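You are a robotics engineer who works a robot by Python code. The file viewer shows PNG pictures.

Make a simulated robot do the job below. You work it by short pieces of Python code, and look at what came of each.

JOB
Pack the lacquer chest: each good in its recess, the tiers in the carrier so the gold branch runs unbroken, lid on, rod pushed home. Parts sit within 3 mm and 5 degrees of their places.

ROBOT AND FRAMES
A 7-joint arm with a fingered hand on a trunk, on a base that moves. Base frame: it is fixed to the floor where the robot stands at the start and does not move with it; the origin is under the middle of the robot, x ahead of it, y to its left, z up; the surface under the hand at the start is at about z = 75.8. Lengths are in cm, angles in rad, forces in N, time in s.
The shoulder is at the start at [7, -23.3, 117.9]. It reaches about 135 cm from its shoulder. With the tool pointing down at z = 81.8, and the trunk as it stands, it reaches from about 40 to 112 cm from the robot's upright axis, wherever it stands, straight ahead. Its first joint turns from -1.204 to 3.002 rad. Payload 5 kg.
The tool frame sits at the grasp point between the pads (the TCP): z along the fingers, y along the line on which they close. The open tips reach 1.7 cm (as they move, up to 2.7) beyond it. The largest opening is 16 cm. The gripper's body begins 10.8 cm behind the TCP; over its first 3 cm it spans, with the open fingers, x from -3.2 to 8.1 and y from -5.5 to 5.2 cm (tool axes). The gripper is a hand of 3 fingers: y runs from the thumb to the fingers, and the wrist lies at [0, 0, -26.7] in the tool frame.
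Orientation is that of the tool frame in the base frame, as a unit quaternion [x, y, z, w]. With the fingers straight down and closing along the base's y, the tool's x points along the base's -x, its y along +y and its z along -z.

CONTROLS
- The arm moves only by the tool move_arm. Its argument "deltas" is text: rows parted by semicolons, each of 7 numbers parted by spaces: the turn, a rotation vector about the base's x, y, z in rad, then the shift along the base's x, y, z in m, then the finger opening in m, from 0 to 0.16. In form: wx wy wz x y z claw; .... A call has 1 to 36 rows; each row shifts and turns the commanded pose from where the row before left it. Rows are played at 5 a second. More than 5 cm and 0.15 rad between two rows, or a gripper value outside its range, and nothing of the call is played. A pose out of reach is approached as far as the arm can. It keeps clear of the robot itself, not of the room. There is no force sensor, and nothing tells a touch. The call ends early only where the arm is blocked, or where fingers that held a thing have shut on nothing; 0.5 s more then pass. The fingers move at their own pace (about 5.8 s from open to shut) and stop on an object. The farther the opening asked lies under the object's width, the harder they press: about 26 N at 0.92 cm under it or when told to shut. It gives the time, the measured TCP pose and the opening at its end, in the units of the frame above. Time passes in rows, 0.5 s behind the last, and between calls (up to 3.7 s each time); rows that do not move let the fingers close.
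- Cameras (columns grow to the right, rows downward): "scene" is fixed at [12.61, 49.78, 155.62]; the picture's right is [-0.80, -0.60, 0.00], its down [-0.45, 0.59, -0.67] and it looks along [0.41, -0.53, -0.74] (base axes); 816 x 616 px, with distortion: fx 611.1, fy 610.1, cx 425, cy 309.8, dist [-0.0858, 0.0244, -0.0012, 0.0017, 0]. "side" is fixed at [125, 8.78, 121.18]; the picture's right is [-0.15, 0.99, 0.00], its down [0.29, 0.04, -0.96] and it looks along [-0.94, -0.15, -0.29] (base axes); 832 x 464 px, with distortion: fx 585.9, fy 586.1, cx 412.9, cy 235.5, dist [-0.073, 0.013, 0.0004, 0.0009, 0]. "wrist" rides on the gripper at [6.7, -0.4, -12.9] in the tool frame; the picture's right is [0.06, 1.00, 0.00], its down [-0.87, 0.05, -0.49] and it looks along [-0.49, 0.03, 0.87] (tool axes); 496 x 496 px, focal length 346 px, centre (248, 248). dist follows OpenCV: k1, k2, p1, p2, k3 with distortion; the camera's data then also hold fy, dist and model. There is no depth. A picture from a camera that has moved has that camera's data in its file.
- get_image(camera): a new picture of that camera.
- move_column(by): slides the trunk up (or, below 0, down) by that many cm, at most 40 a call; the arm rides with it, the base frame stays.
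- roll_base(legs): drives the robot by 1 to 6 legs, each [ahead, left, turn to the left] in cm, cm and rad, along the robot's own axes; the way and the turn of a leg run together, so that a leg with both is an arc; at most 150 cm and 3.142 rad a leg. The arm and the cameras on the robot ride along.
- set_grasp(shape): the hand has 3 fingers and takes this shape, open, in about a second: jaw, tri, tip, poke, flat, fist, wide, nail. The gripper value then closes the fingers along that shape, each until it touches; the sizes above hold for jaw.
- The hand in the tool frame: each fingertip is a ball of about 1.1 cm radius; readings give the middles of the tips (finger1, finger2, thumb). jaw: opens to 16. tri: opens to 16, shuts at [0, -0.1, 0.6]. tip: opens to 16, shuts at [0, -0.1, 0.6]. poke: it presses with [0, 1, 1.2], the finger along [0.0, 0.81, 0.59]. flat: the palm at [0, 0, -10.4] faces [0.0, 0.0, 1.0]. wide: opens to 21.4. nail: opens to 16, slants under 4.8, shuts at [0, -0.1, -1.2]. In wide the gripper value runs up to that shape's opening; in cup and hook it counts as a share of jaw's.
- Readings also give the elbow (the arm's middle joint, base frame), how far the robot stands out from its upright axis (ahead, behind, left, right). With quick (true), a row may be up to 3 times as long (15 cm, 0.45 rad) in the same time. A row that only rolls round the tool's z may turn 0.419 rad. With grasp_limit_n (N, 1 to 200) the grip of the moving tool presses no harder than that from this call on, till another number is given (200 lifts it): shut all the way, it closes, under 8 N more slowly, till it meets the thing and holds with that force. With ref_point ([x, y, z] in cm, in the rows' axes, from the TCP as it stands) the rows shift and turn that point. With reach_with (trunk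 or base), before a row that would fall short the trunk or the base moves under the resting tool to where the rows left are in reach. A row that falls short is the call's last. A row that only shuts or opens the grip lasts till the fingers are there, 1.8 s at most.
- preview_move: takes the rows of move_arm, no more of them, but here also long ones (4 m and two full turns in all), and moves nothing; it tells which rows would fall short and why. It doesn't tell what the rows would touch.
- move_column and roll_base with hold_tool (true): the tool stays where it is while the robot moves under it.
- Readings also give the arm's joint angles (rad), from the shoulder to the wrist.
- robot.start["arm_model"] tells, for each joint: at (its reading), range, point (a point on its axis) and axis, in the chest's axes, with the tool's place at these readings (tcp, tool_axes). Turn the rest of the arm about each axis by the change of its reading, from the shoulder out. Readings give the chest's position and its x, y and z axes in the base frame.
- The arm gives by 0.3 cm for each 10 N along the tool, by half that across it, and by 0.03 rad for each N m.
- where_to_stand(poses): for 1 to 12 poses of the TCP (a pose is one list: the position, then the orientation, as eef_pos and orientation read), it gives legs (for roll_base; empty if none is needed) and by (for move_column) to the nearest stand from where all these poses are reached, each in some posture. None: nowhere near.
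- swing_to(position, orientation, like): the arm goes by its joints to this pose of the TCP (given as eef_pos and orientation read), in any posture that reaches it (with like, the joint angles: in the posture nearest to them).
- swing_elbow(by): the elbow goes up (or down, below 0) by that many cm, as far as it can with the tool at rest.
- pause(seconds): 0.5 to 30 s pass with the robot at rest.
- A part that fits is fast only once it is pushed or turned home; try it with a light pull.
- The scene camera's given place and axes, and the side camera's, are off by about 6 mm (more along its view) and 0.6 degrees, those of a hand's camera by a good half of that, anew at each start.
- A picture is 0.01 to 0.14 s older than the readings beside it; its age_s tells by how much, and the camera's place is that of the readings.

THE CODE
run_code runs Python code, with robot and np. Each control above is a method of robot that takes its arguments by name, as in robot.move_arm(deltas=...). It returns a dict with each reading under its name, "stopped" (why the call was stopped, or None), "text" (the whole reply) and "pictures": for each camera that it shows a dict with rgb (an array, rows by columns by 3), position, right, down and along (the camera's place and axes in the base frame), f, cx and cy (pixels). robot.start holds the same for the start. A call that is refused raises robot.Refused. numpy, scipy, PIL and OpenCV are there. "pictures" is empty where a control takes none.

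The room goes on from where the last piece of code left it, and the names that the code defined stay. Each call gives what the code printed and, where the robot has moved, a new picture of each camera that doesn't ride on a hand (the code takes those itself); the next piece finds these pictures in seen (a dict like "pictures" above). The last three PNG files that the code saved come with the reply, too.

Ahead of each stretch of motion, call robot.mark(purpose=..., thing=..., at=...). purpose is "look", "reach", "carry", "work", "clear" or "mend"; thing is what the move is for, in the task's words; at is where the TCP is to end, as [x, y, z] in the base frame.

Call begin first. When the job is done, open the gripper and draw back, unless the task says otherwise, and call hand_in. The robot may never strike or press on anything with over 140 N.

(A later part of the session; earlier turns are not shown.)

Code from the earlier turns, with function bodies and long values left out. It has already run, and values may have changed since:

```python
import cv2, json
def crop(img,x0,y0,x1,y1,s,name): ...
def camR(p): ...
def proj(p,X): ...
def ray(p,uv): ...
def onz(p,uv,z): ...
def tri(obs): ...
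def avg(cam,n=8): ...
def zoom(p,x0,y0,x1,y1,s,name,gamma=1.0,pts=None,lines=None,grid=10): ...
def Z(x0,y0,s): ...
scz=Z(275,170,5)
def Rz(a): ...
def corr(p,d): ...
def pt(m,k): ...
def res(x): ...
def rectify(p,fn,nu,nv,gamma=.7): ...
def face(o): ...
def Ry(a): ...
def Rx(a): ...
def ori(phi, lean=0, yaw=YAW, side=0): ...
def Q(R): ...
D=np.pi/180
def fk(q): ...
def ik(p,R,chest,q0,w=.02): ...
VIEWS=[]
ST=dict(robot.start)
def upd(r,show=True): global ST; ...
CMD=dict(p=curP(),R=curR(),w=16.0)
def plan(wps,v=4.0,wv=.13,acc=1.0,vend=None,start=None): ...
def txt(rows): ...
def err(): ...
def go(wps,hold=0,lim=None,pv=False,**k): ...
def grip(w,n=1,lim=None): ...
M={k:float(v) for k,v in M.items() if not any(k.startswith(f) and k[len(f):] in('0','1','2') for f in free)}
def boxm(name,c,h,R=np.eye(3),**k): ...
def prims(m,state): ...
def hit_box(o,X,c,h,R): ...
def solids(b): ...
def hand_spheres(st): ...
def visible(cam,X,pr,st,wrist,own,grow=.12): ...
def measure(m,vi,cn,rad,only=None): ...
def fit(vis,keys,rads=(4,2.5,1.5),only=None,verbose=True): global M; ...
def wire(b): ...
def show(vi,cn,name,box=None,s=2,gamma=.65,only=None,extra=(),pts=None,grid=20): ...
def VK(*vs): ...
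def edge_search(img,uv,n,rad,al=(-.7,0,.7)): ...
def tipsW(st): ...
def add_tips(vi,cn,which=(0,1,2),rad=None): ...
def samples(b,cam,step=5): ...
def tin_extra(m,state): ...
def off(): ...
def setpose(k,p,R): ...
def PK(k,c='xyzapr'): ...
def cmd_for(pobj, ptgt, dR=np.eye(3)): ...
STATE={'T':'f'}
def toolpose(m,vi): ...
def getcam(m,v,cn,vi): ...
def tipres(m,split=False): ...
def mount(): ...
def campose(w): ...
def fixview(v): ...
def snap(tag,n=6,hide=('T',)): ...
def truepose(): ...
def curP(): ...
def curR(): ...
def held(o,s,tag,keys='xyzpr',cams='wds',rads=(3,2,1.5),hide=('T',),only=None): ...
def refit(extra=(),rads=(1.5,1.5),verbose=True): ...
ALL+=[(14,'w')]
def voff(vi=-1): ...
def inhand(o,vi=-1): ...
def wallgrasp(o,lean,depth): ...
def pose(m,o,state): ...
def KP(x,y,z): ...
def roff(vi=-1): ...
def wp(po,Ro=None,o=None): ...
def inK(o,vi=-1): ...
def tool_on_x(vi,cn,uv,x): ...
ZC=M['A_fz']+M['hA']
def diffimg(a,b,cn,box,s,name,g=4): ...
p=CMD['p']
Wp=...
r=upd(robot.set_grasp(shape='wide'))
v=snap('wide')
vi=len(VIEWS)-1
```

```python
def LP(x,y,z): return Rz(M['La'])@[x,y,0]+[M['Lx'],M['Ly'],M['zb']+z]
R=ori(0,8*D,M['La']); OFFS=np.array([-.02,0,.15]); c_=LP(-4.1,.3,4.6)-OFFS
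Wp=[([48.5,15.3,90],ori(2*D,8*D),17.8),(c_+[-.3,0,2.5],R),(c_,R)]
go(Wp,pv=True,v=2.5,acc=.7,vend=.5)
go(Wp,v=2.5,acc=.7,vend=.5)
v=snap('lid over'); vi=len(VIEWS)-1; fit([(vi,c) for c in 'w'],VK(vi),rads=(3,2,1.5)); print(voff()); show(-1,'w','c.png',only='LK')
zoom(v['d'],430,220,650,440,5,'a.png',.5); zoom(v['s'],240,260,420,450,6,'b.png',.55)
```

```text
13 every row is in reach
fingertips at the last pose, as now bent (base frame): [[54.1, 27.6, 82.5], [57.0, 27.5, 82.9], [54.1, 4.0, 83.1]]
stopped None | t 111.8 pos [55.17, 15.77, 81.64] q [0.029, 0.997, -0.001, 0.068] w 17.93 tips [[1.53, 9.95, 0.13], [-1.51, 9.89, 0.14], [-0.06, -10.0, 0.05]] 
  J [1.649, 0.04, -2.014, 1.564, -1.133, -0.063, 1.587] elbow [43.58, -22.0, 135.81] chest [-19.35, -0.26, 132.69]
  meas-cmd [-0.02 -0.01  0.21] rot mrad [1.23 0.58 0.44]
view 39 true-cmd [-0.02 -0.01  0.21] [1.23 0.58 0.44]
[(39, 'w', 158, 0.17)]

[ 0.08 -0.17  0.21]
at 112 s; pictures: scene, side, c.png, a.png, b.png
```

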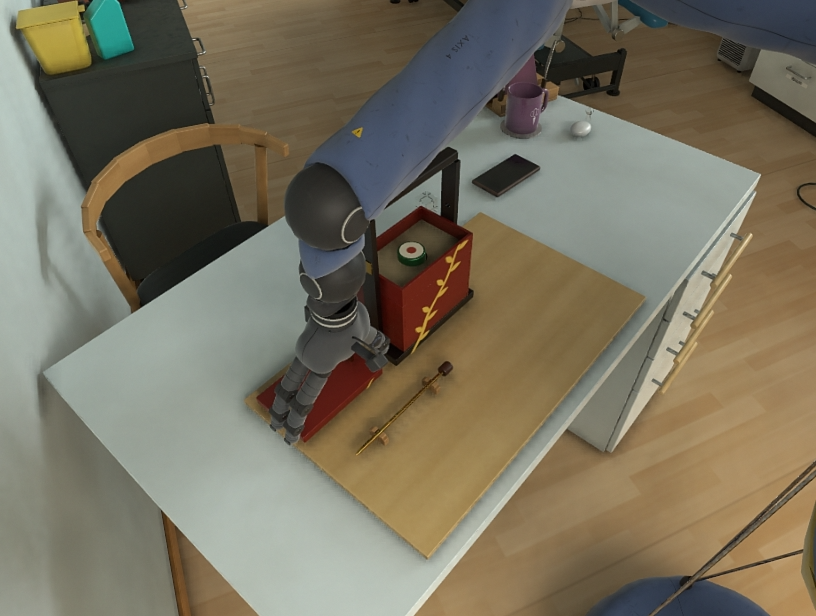

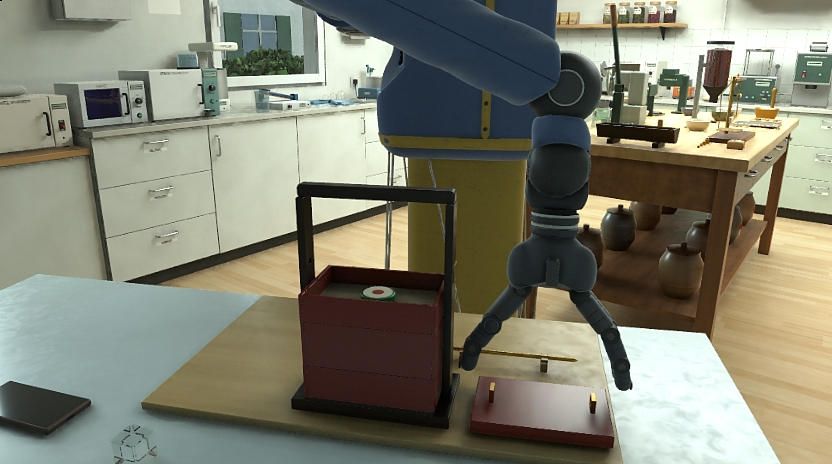

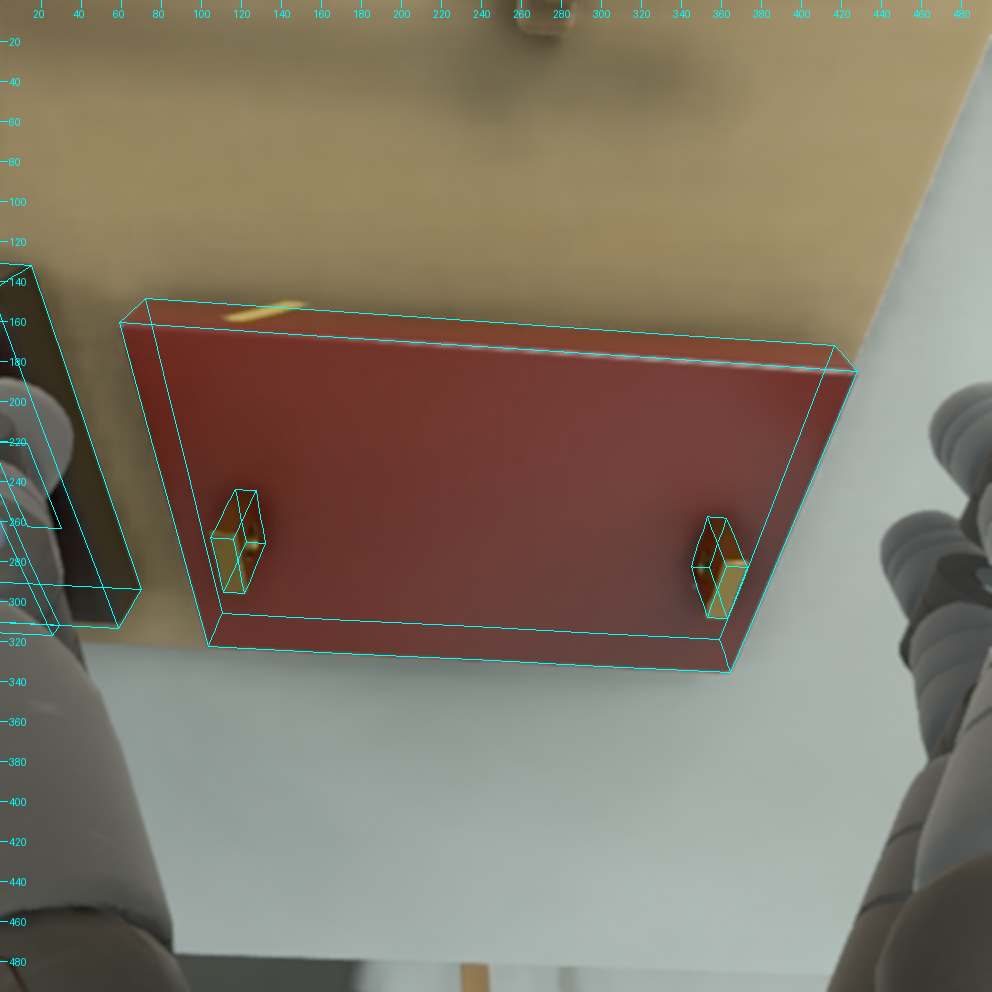

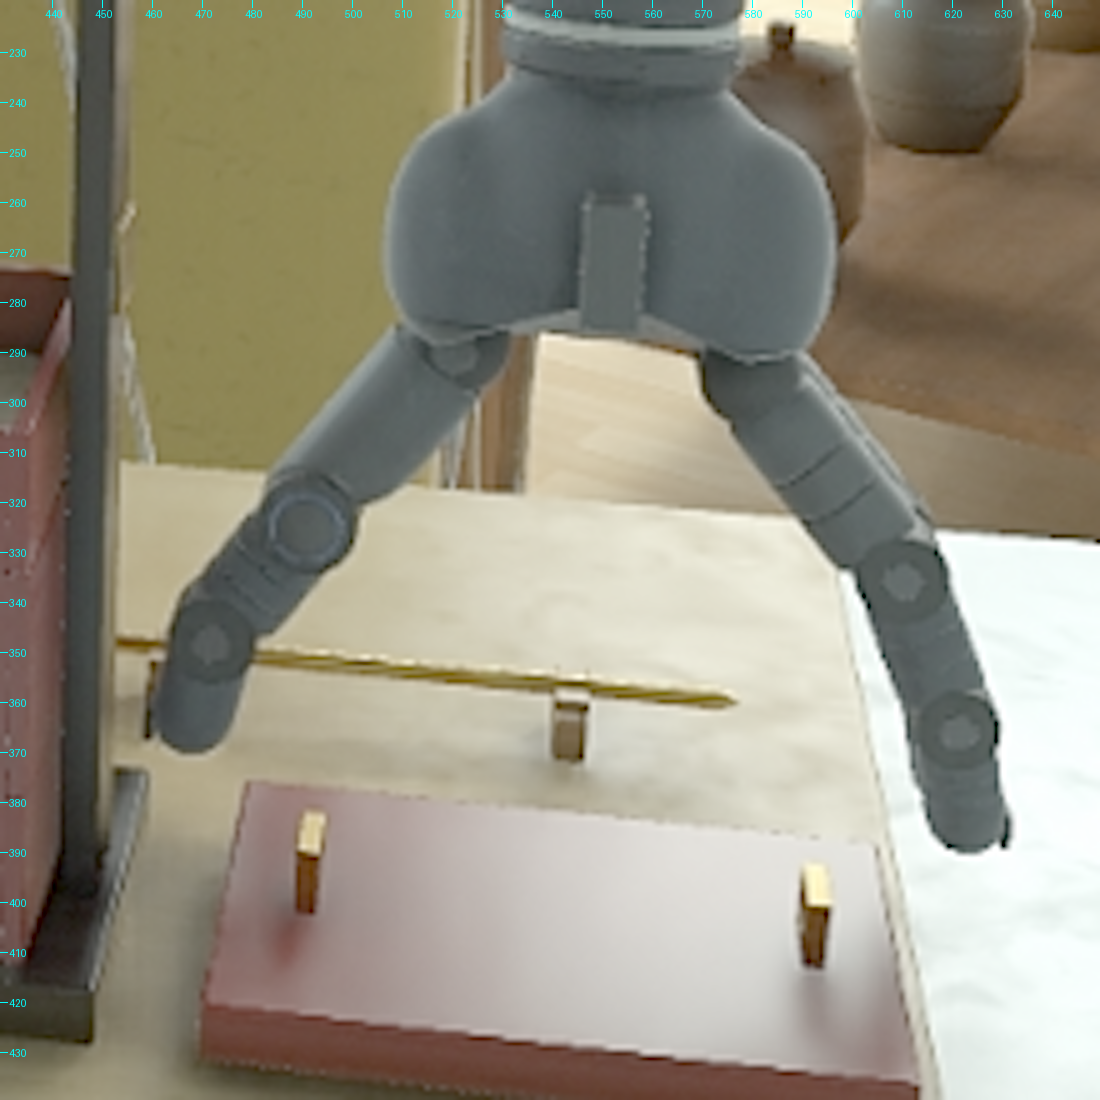

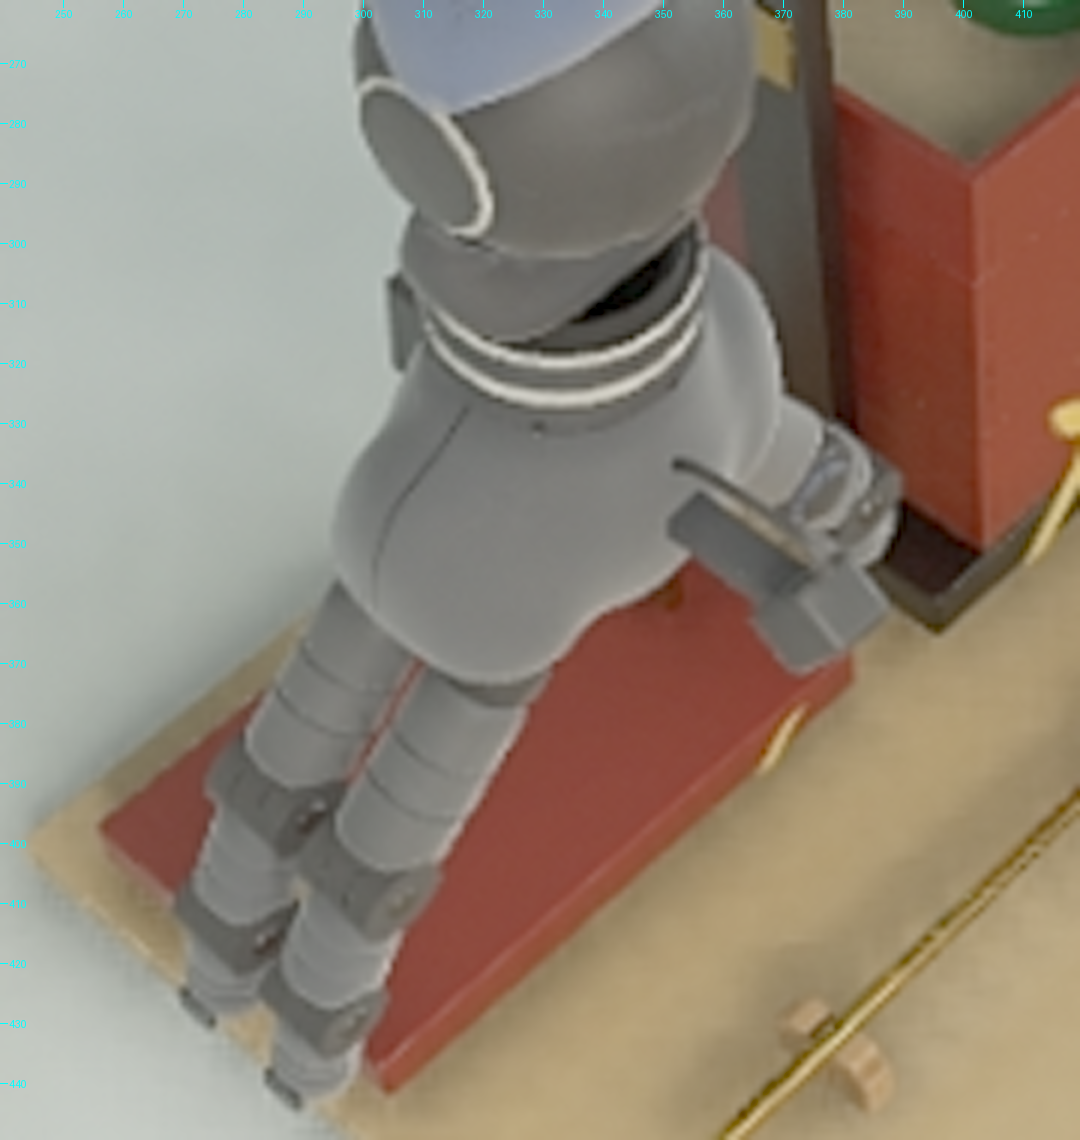

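```python
ALL+=[(39,'w')]
p,Rt,_=toolpose(M,39); RL=Rz(M['La']); toL=lambda X:RL.T@(X-LP(0,0,0))
print('tcp',toL(p),'tips',[toL(p+Rt@t) for t in ST['fingertips']])
z=Z(430,220,5)
for n,uv in dict(nail=z(145,725),inner=z(228,722),cen=z(191,716),bot=z(190,753),dipin=z(246,660),dip=z(208,645)).items(): print(n,tool_on_x(39,'d',uv,-1.2 if n=='dip' else 0))
for n,uv in dict(fin=z(927,820),fcen=z(965,817),fnail=z(1012,830),fbot=z(968,853)).items(): print(n,tool_on_x(39,'d',uv,-1.5))
print('base end',toL(KP(-3.6,M['KL']/2,M['zb']+M['Kh'])),'lid half',M['L']/2)
cam=getcam(M,VIEWS[39],'w',39); print('board edge',toL(onz(cam,(470,78),M['zb'])),toL(onz(cam,(440,153),M['zb'])))
# block on the back of the hand: two views
def tri_tool(obs):
    A=np.zeros((3,3));b=np.zeros(3)
    for vi,cn,uv in obs:
        cam=getcam(M,VIEWS[vi],cn,vi);p,R,_=toolpose(M,vi);o=R.T@(cam['position']-p);d=R.T@ray(cam,uv);Mx=np.eye(3)-np.outer(d,d);A+=Mx;b+=Mx@o
    return np.linalg.solve(A,b)
z9=Z(165,180,5)
print('block low',tri_tool([(9,'d',z9(547,384)),(39,'d',z(580,330))]),'top',tri_tool([(9,'d',z9(540,265)),(39,'d',z(583,203))]))
cd=getcam(M,VIEWS[0],'d',0); 
def onKx(cam,uv,x):
    Rk=Rz(M['Ka']);o=Rk.T@(cam['position']-KP(0,0,0));d=Rk.T@ray(cam,uv);return o+d*(x-o[0])/d[0]
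print('bar',onKx(cd,scz(300,67),-.7),onKx(cd,scz(300,137),.7))
```

```text
tcp [-3.99  0.14  4.66] tips [array([-5.5 , 10.09,  4.34]), array([-2.48, 10.03,  4.74]), array([-3.92, -9.86,  4.6 ])]
nail [  0.   -11.23   0.53]
inner [ 0.   -8.99  0.2 ]
cen [  0.   -10.     0.14]
bot [ 0.   -9.97  1.19]
dipin [ 0.   -8.6  -1.59]
dip [-1.2  -9.53 -2.35]
fin [-1.5   9.02  0.45]
fcen [-1.5   9.95  0.27]
fnail [-1.5  11.13  0.51]
fbot [-1.5  10.11  1.23]
base end [ -4.11 -11.18   1.69] lid half 8.462755393052547
board edge [-9.76  9.39  0.  ] [-6.37  9.45  0.  ]
block low [ -4.8   -0.66 -12.45] top [ -4.9   -0.8  -15.59]
bar [ -0.7   -5.34 105.98] [  0.7   -4.91 104.54]
at 112 s; pictures: none, as the robot has not moved
```

```python
o=np.array([.04,-.12,.22]); c_=LP(-4.1,.07,1.78)-o
go([(c_+[0,0,1.6],R,17.4),(c_,R)],v=.8,acc=.3)
v=snap('lid pre'); vi=len(VIEWS)-1; fit([(vi,c) for c in 'w'],VK(vi),rads=(3,2,1.5)); print(voff())
p,Rt,_=toolpose(M,vi); print('tcp',toL(p),'tips',[toL(p+Rt@t) for t in ST['fingertips']])
zoom(v['d'],430,320,650,450,5,'a.png',.5); zoom(v['s'],240,330,420,460,6,'b.png',.55)
```

```text
stopped None | t 113.6 pos [54.88, 15.62, 78.83] q [0.029, 0.997, -0.001, 0.068] w 17.4 tips [[1.49, 9.79, 0.23], [-1.5, 9.73, 0.18], [0.03, -9.91, 0.16]] 
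  J [1.613, 0.037, -2.03, 1.545, -1.115, -0.089, 1.573] elbow [43.41, -21.8, 133.46] chest [-19.35, -0.26, 132.69]
  meas-cmd [-0.09 -0.24  0.27] rot mrad [ 0.97  0.85 -0.58]
view 40 true-cmd [-0.09 -0.24  0.27] [ 0.97  0.85 -0.58]
[(40, 'w', 135, 0.19)]

[-0.01 -0.19  0.3 ]
tcp [-4.15 -0.    1.86] tips [array([-5.59,  9.79,  1.44]), array([-2.63,  9.73,  1.9 ]), array([-4.16, -9.91,  1.69])]
at 114 s; pictures: scene, side, a.png, b.png
```

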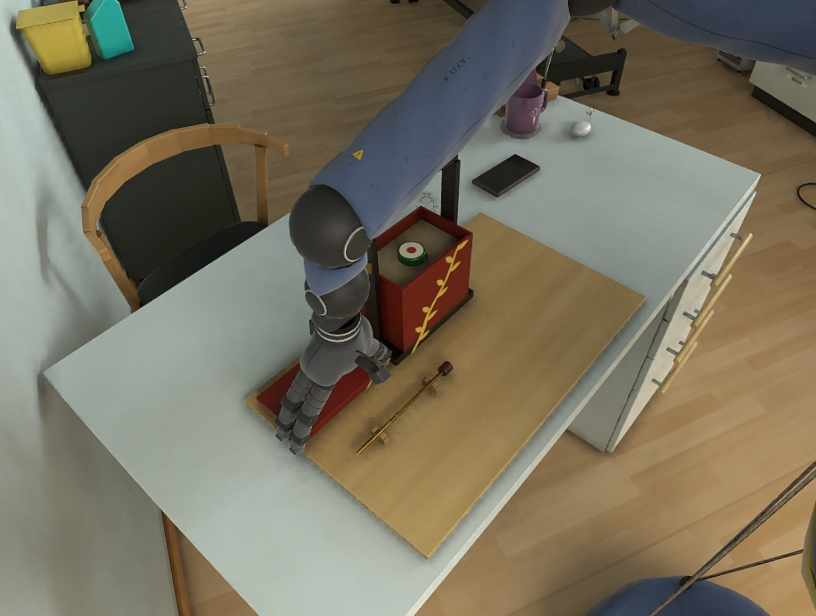

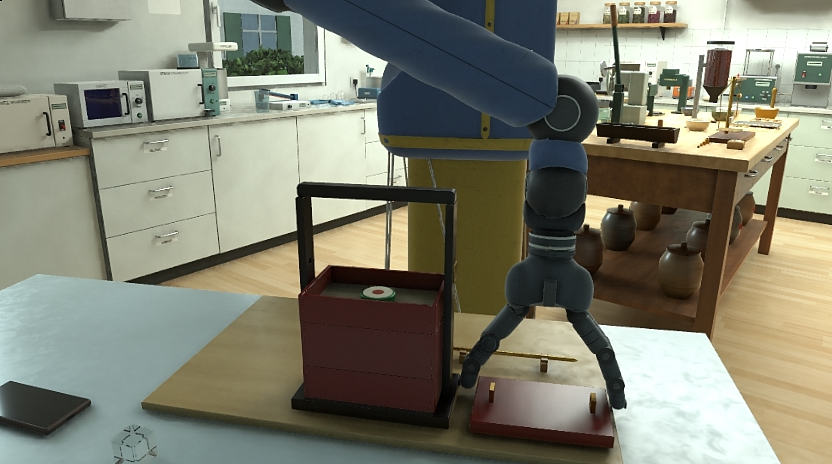

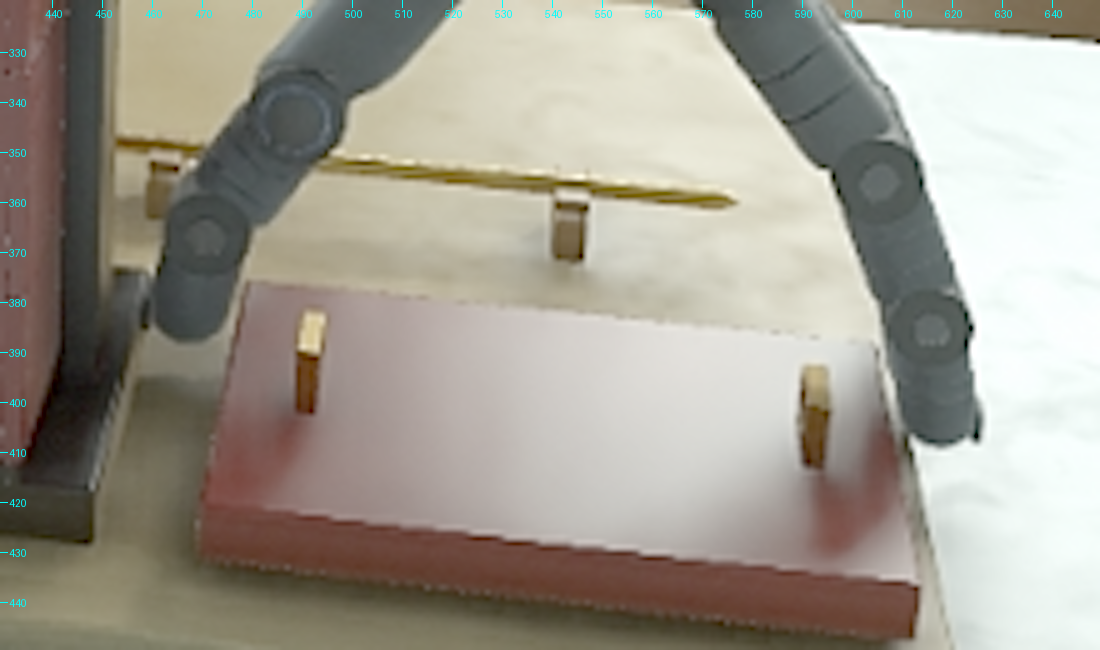

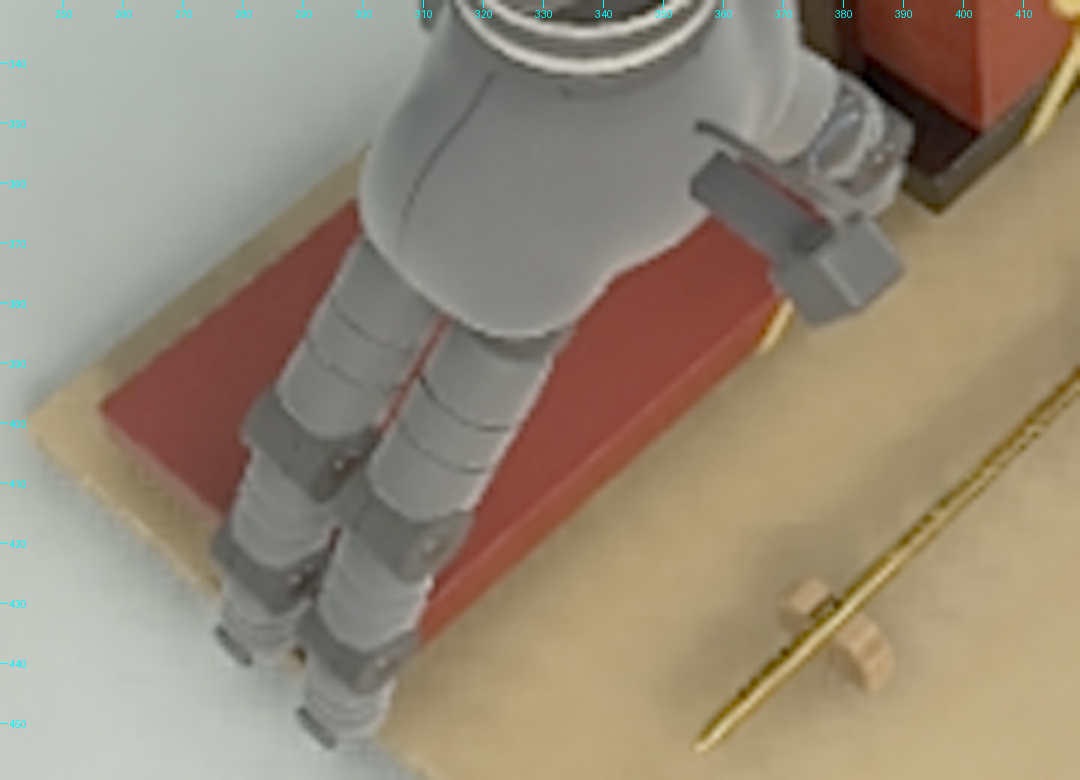

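```python
go([(CMD['p']+[.05,.05,-.27],ori(0,7.3*D,M['La']))],v=.3,acc=.2)
grip(0,2,lim=22)
STATE['L']='g0'; setpose('L_g0',*pose(M,'L',{})[::-1])
v=snap('lid grip'); vi=len(VIEWS)-1; fit([(vi,c) for c in 'wds'],VK(vi)+PK('L_g0'),rads=(3,2,1.5)); print(voff())
def tipsin(o,vi=-1):
    vi%=len(VIEWS); p,Rt,_=toolpose(M,vi); Ro,po=pose(M,o,VIEWS[vi]['state']); print('tips in',o,[Ro.T@(p+Rt@t-po) for t in VIEWS[vi]['st']['fingertips']])
tipsin('L')
zoom(v['d'],430,320,650,450,5,'a.png',.5); zoom(v['s'],240,330,420,460,6,'b.png',.55); show(-1,'w','c.png',only='L')
```

```text
stopped None | t 114.5 pos [54.91, 15.68, 78.54] q [0.029, 0.997, -0.003, 0.065] w 17.4 tips [[1.49, 9.79, 0.23], [-1.5, 9.73, 0.18], [0.03, -9.91, 0.16]] 
  J [1.607, 0.031, -2.03, 1.532, -1.119, -0.082, 1.566] elbow [43.2, -21.57, 133.53] chest [-19.34, -0.25, 132.69]
  meas-cmd [-0.25 -0.13  0.18] rot mrad [-4.15  0.29 -0.26]
stopped None | t 115.8 pos [54.99, 15.69, 78.61] q [0.03, 0.998, -0.004, 0.061] w 16.63 tips [[1.56, 9.37, 0.36], [-1.44, 9.47, 0.44], [0.01, -9.58, 0.34]] 
  J [1.607, 0.031, -2.028, 1.529, -1.121, -0.073, 1.564] elbow [43.37, -21.34, 133.28] chest [-19.37, -0.27, 132.69]
  meas-cmd [-0.18 -0.16  0.38] rot mrad [-4.16  2.72 -0.89]
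view 41 true-cmd [-0.18 -0.16  0.38] [-4.16  2.72 -0.89]
[(41, 'w', 104, 0.24), (41, 'd', 409, 0.2), (41, 's', 232, 0.13)]
L_g0x 59.186(0.020), L_g0y 15.311(0.012), L_g0z 77.061(0.018), L_g0a -0.062(0.003), L_g0p 0.003(0.003), L_g0r 0.002(0.003)
[-0.02 -0.2   0.32]
tips in L [array([-5.65,  9.38,  0.95]), array([-2.67,  9.48,  1.25]), array([-4.07, -9.57,  1.28])]
at 116 s; pictures: scene, side, a.png, b.png, c.png
```

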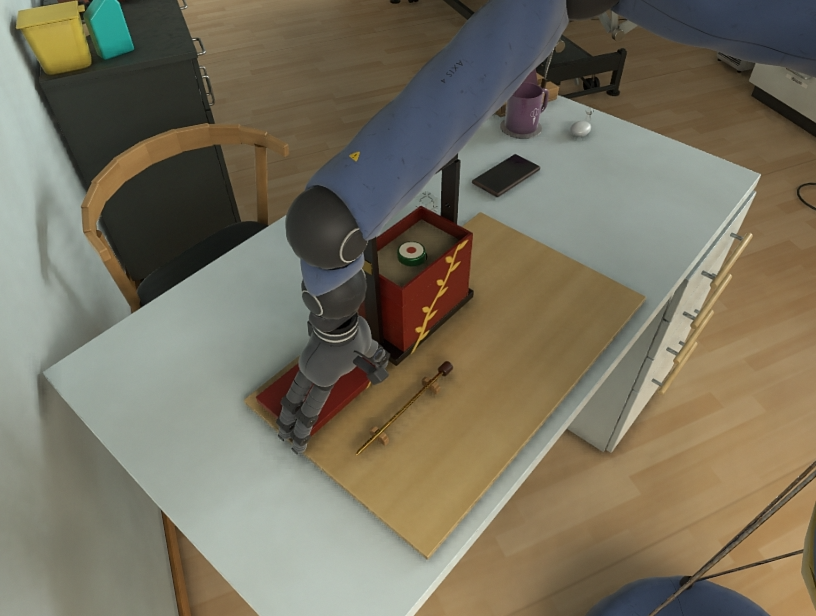

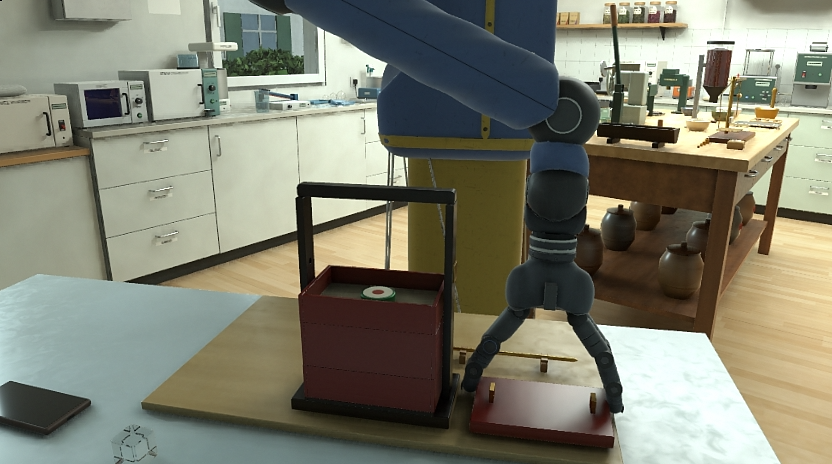

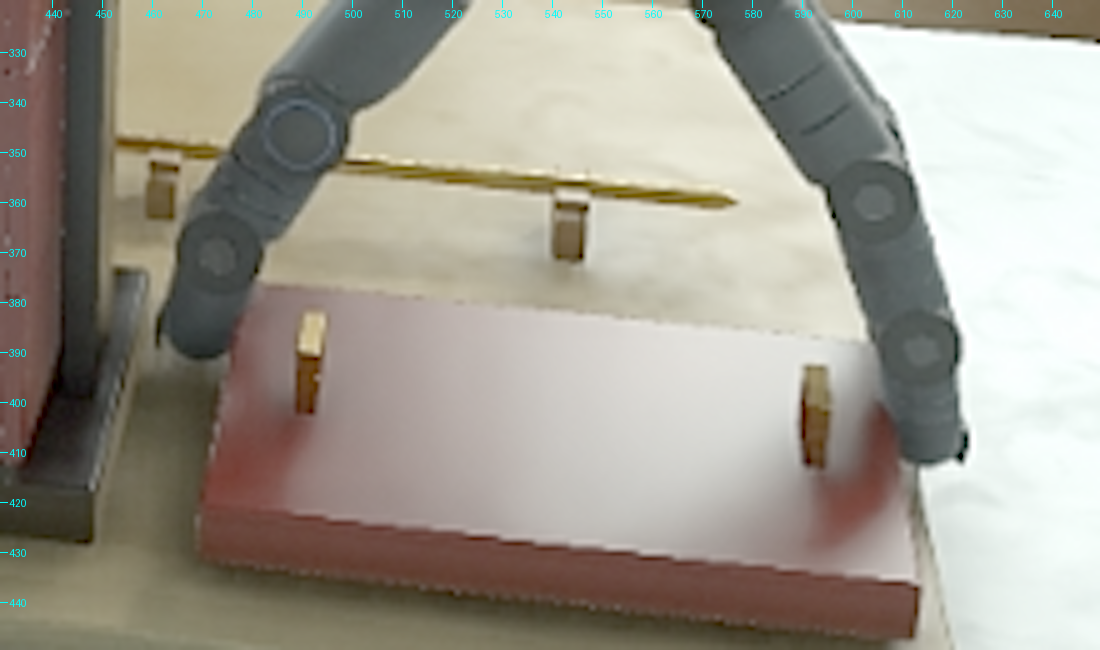

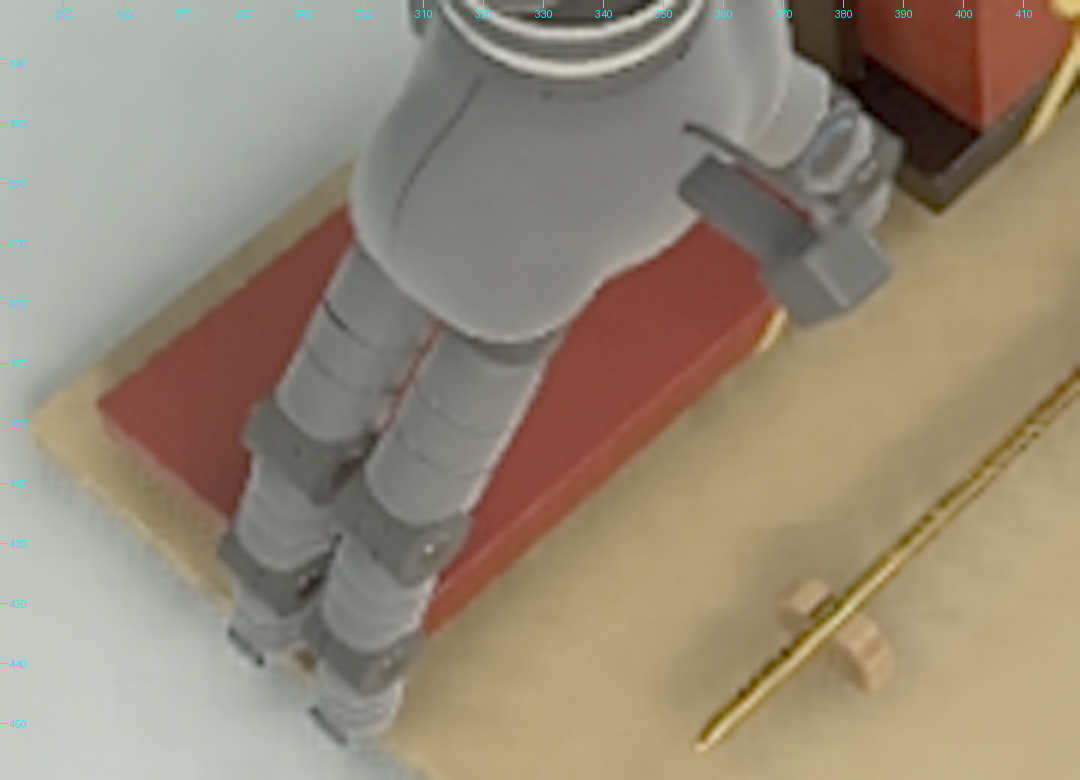

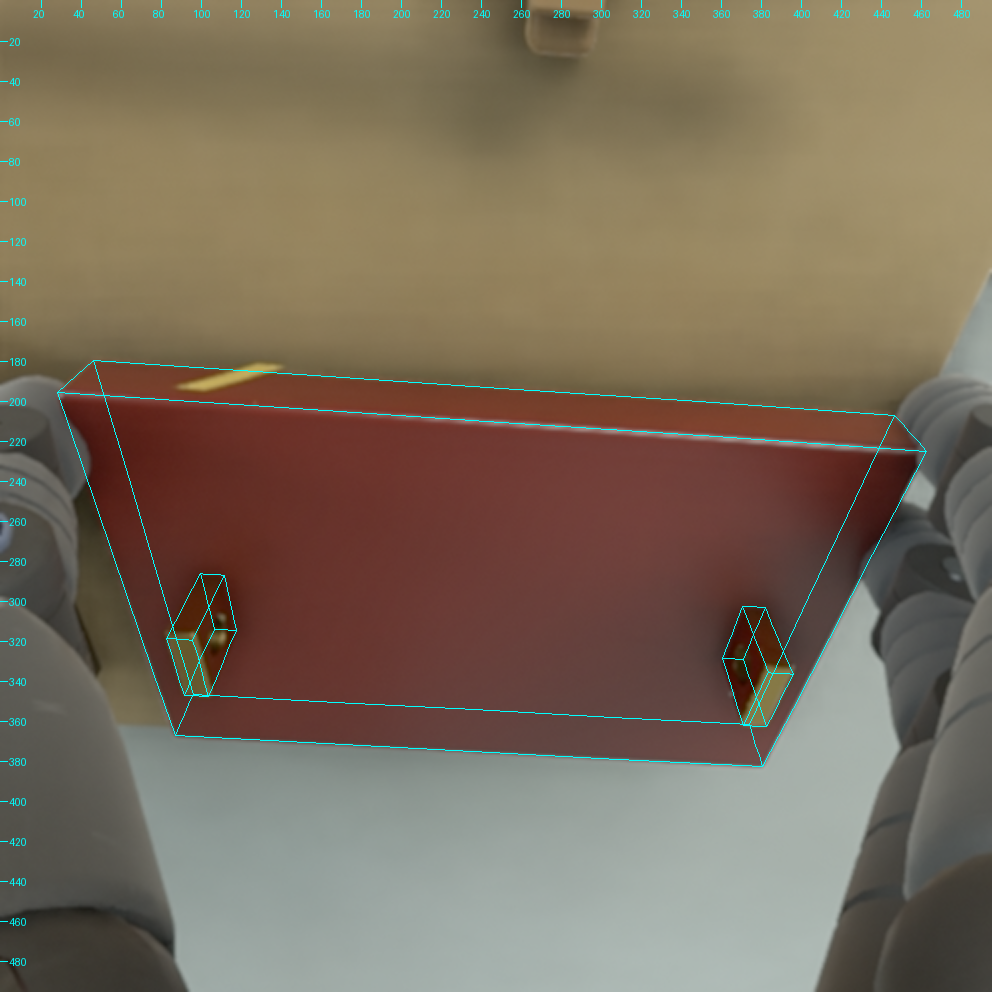

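```python
HP,HR=inhand('L'); ZL=M['C_fz']+M['hC']
robot.mark(purpose='carry',thing='lid onto the top tier',at=[float(x) for x in wp(KP(-.1,0,ZL))[0]])
go([(CMD['p']+[0,0,2.2],None)],v=.8,acc=.35)
vi=held('L','g1','lid lift',keys='xyzapr',rads=(4,3,2,1.5)); tipsin('L'); print(voff())
show(vi,'d','a.png',(430,300,650,450),5,only='L'); show(vi,'w','c.png',only='L')
```

```text
stopped None | t 117.8 pos [55.13, 15.75, 80.56] q [0.03, 0.998, -0.004, 0.061] w 16.62 tips [[1.56, 9.37, 0.36], [-1.5, 9.36, 0.39], [0.01, -9.58, 0.34]] 
  J [1.637, 0.035, -2.021, 1.548, -1.131, -0.054, 1.578] elbow [43.39, -21.95, 134.72] chest [-19.33, -0.24, 132.71]
  meas-cmd [-0.18 -0.08  0.08] rot mrad [-2.03  2.72 -1.03]
view 42 true-cmd [-0.18 -0.08  0.08] [-2.03  2.72 -1.03]
pred [59.023, 15.431, 79.025, -0.062, 0.001, 0.004]
[(42, 'w', 107, 0.27), (42, 'd', 410, 0.2), (42, 's', 229, 0.13)]
L_g1x 59.034(0.020), L_g1y 15.426(0.009), L_g1z 78.848(0.016), L_g1a -0.061(0.002), L_g1p 0.055(0.003), L_g1r 0.003(0.002)
tips in L [array([-5.62,  9.38,  0.97]), array([-2.6 ,  9.38,  1.48]), array([-4.06, -9.57,  1.35])]
[-0.08 -0.09  0.2 ]
at 118 s; pictures: scene, side, a.png, c.png
```

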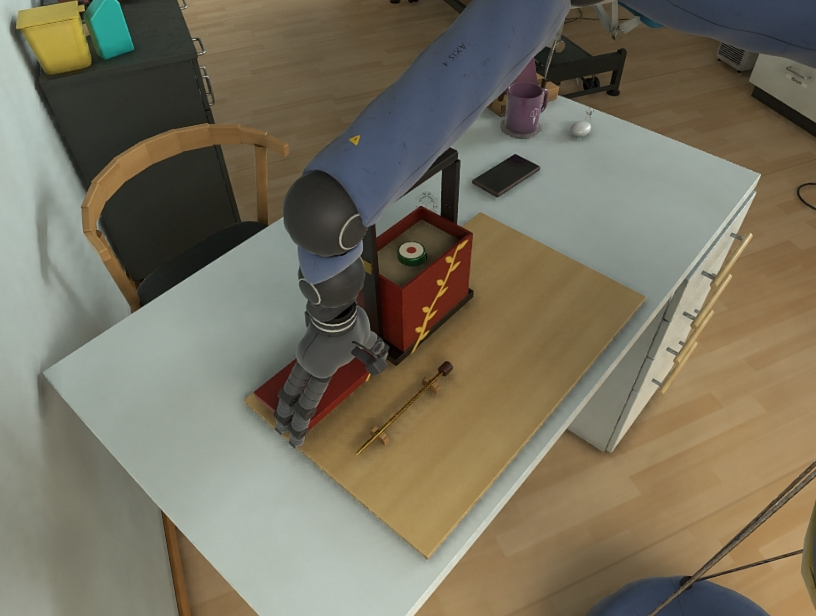

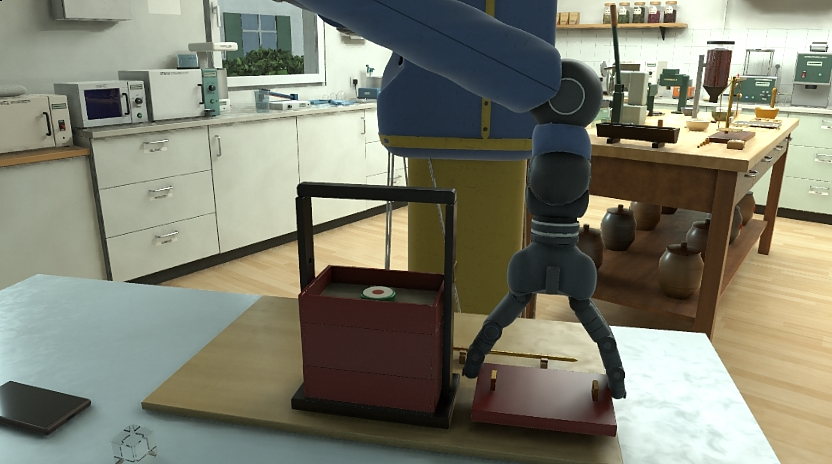

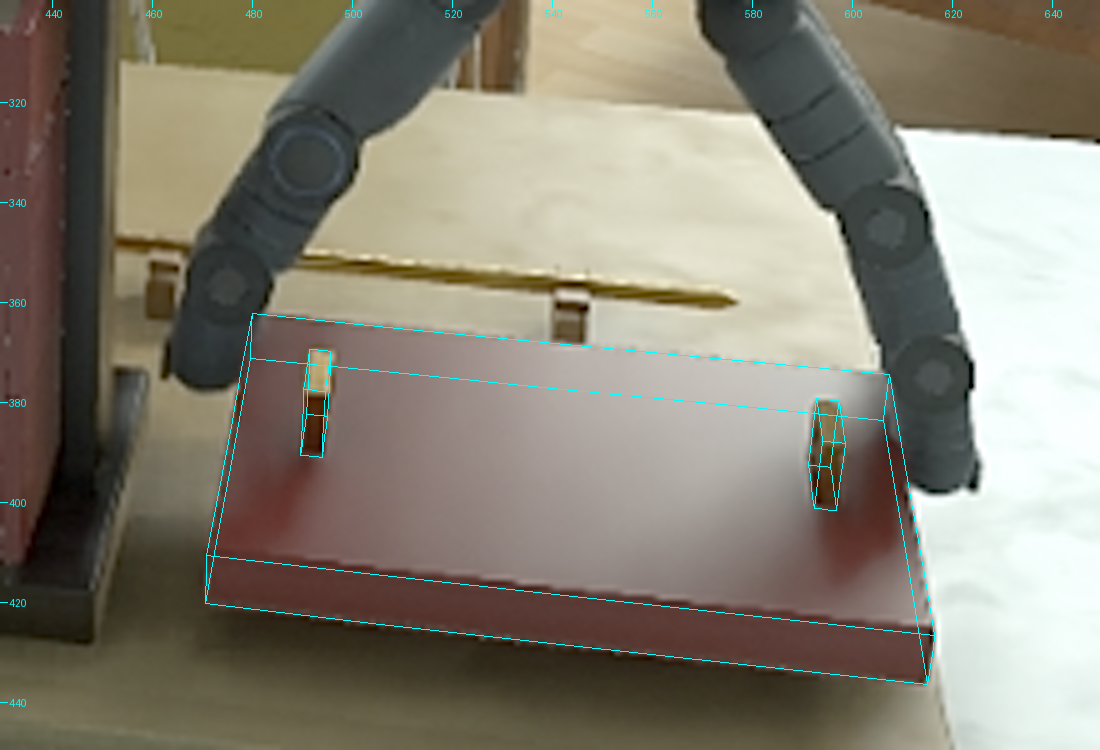

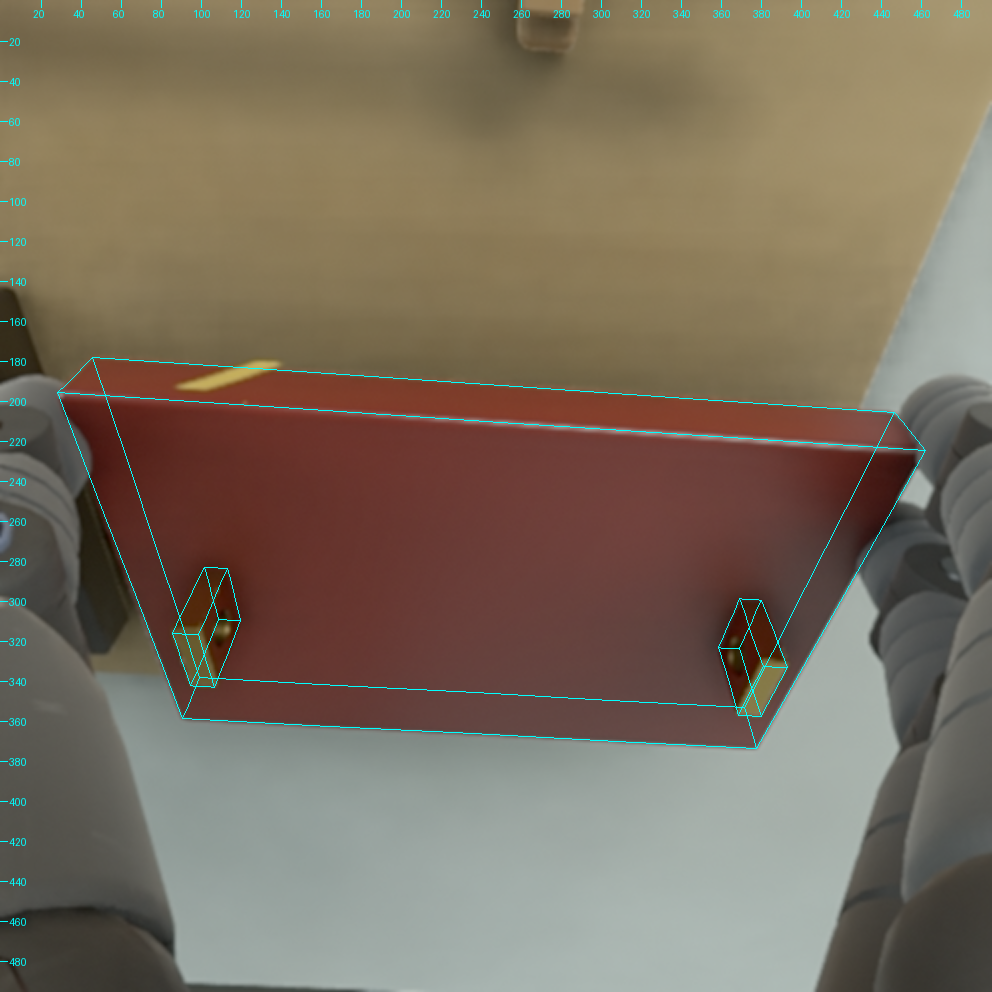

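```python
w2=avg('wrist',6); d_=np.abs(cv2.GaussianBlur(w2['f32']-VIEWS[-1]['w']['f32'],(0,0),1.5)).mean(2); print('change',d_[270:390,80:400].max())
HP,HR=inhand('L'); Rl=Rz(M['Ka'])@Ry(-.015); o=np.array([-.03,-.08,.15])
Wp=[wp(KP(-3.5,22,86),Rl,o),wp(KP(-10,19,94.5),Rl,o),wp(KP(-11.5,8,96.2),Rl,o),wp(KP(-10.3,1,95.8),Rl,o),wp(KP(-7.8,.04,95.1),Rl,o)]
go(Wp,pv=True,v=2.8,acc=.5)
go(Wp,v=2.8,acc=.5,lim=200)
vi=held('L','g2','lid front',keys='xyzapr',rads=(4,3,2,1.5)); tipsin('L'); inK('L'); print(voff())
show(vi,'d','a.png',(285,160,485,340),5,only='LC'); show(vi,'s','b.png',(340,170,520,350),6,only='LC'); show(vi,'w','c.png',only='LK')
```

```text
change 0.4530665
20 every row is in reach
fingertips at the last pose, as now bent (base frame): [[44.6, 4.1, 96.0], [47.5, 3.9, 96.6], [44.9, -14.9, 96.5]]
stopped None | t 122.2 pos [45.46, -5.35, 96.76] q [0.029, 0.995, -0.006, 0.095] w 16.31 tips [[1.56, 9.37, 0.36], [-1.57, 9.3, 0.53], [-0.1, -9.43, 0.29]] 
  J [1.918, 0.429, -2.016, 2.145, -1.196, -0.082, 1.728] elbow [36.93, -43.48, 149.1] chest [-19.34, -0.46, 132.84]
  meas-cmd [-0.09  0.1   0.15] rot mrad [-4.75  5.65 -2.25]
view 43 true-cmd [-0.09  0.1   0.15] [-4.75  5.65 -2.25]
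pred [49.564, -5.457, 95.097, -0.059, -0.014, -0.003]
[(43, 'w', 199, 0.25), (43, 'd', 394, 0.2), (43, 's', 214, 0.14)]
L_g2x 49.534(0.019), L_g2y -5.637(0.015), L_g2z 95.139(0.016), L_g2a -0.059(0.002), L_g2p -0.005(0.003), L_g2r -0.003(0.002)
tips in L [array([-5.6 ,  9.41,  0.93]), array([-2.49,  9.34,  1.35]), array([-3.98, -9.39,  1.38])]
L in carrier frame [-7.885, 0.025, 95.139] rot mrad [-3.35 -4.76 -1.14]
[-0.1  -0.06  0.2 ]
at 122 s; pictures: scene, side, a.png, b.png, c.png
```

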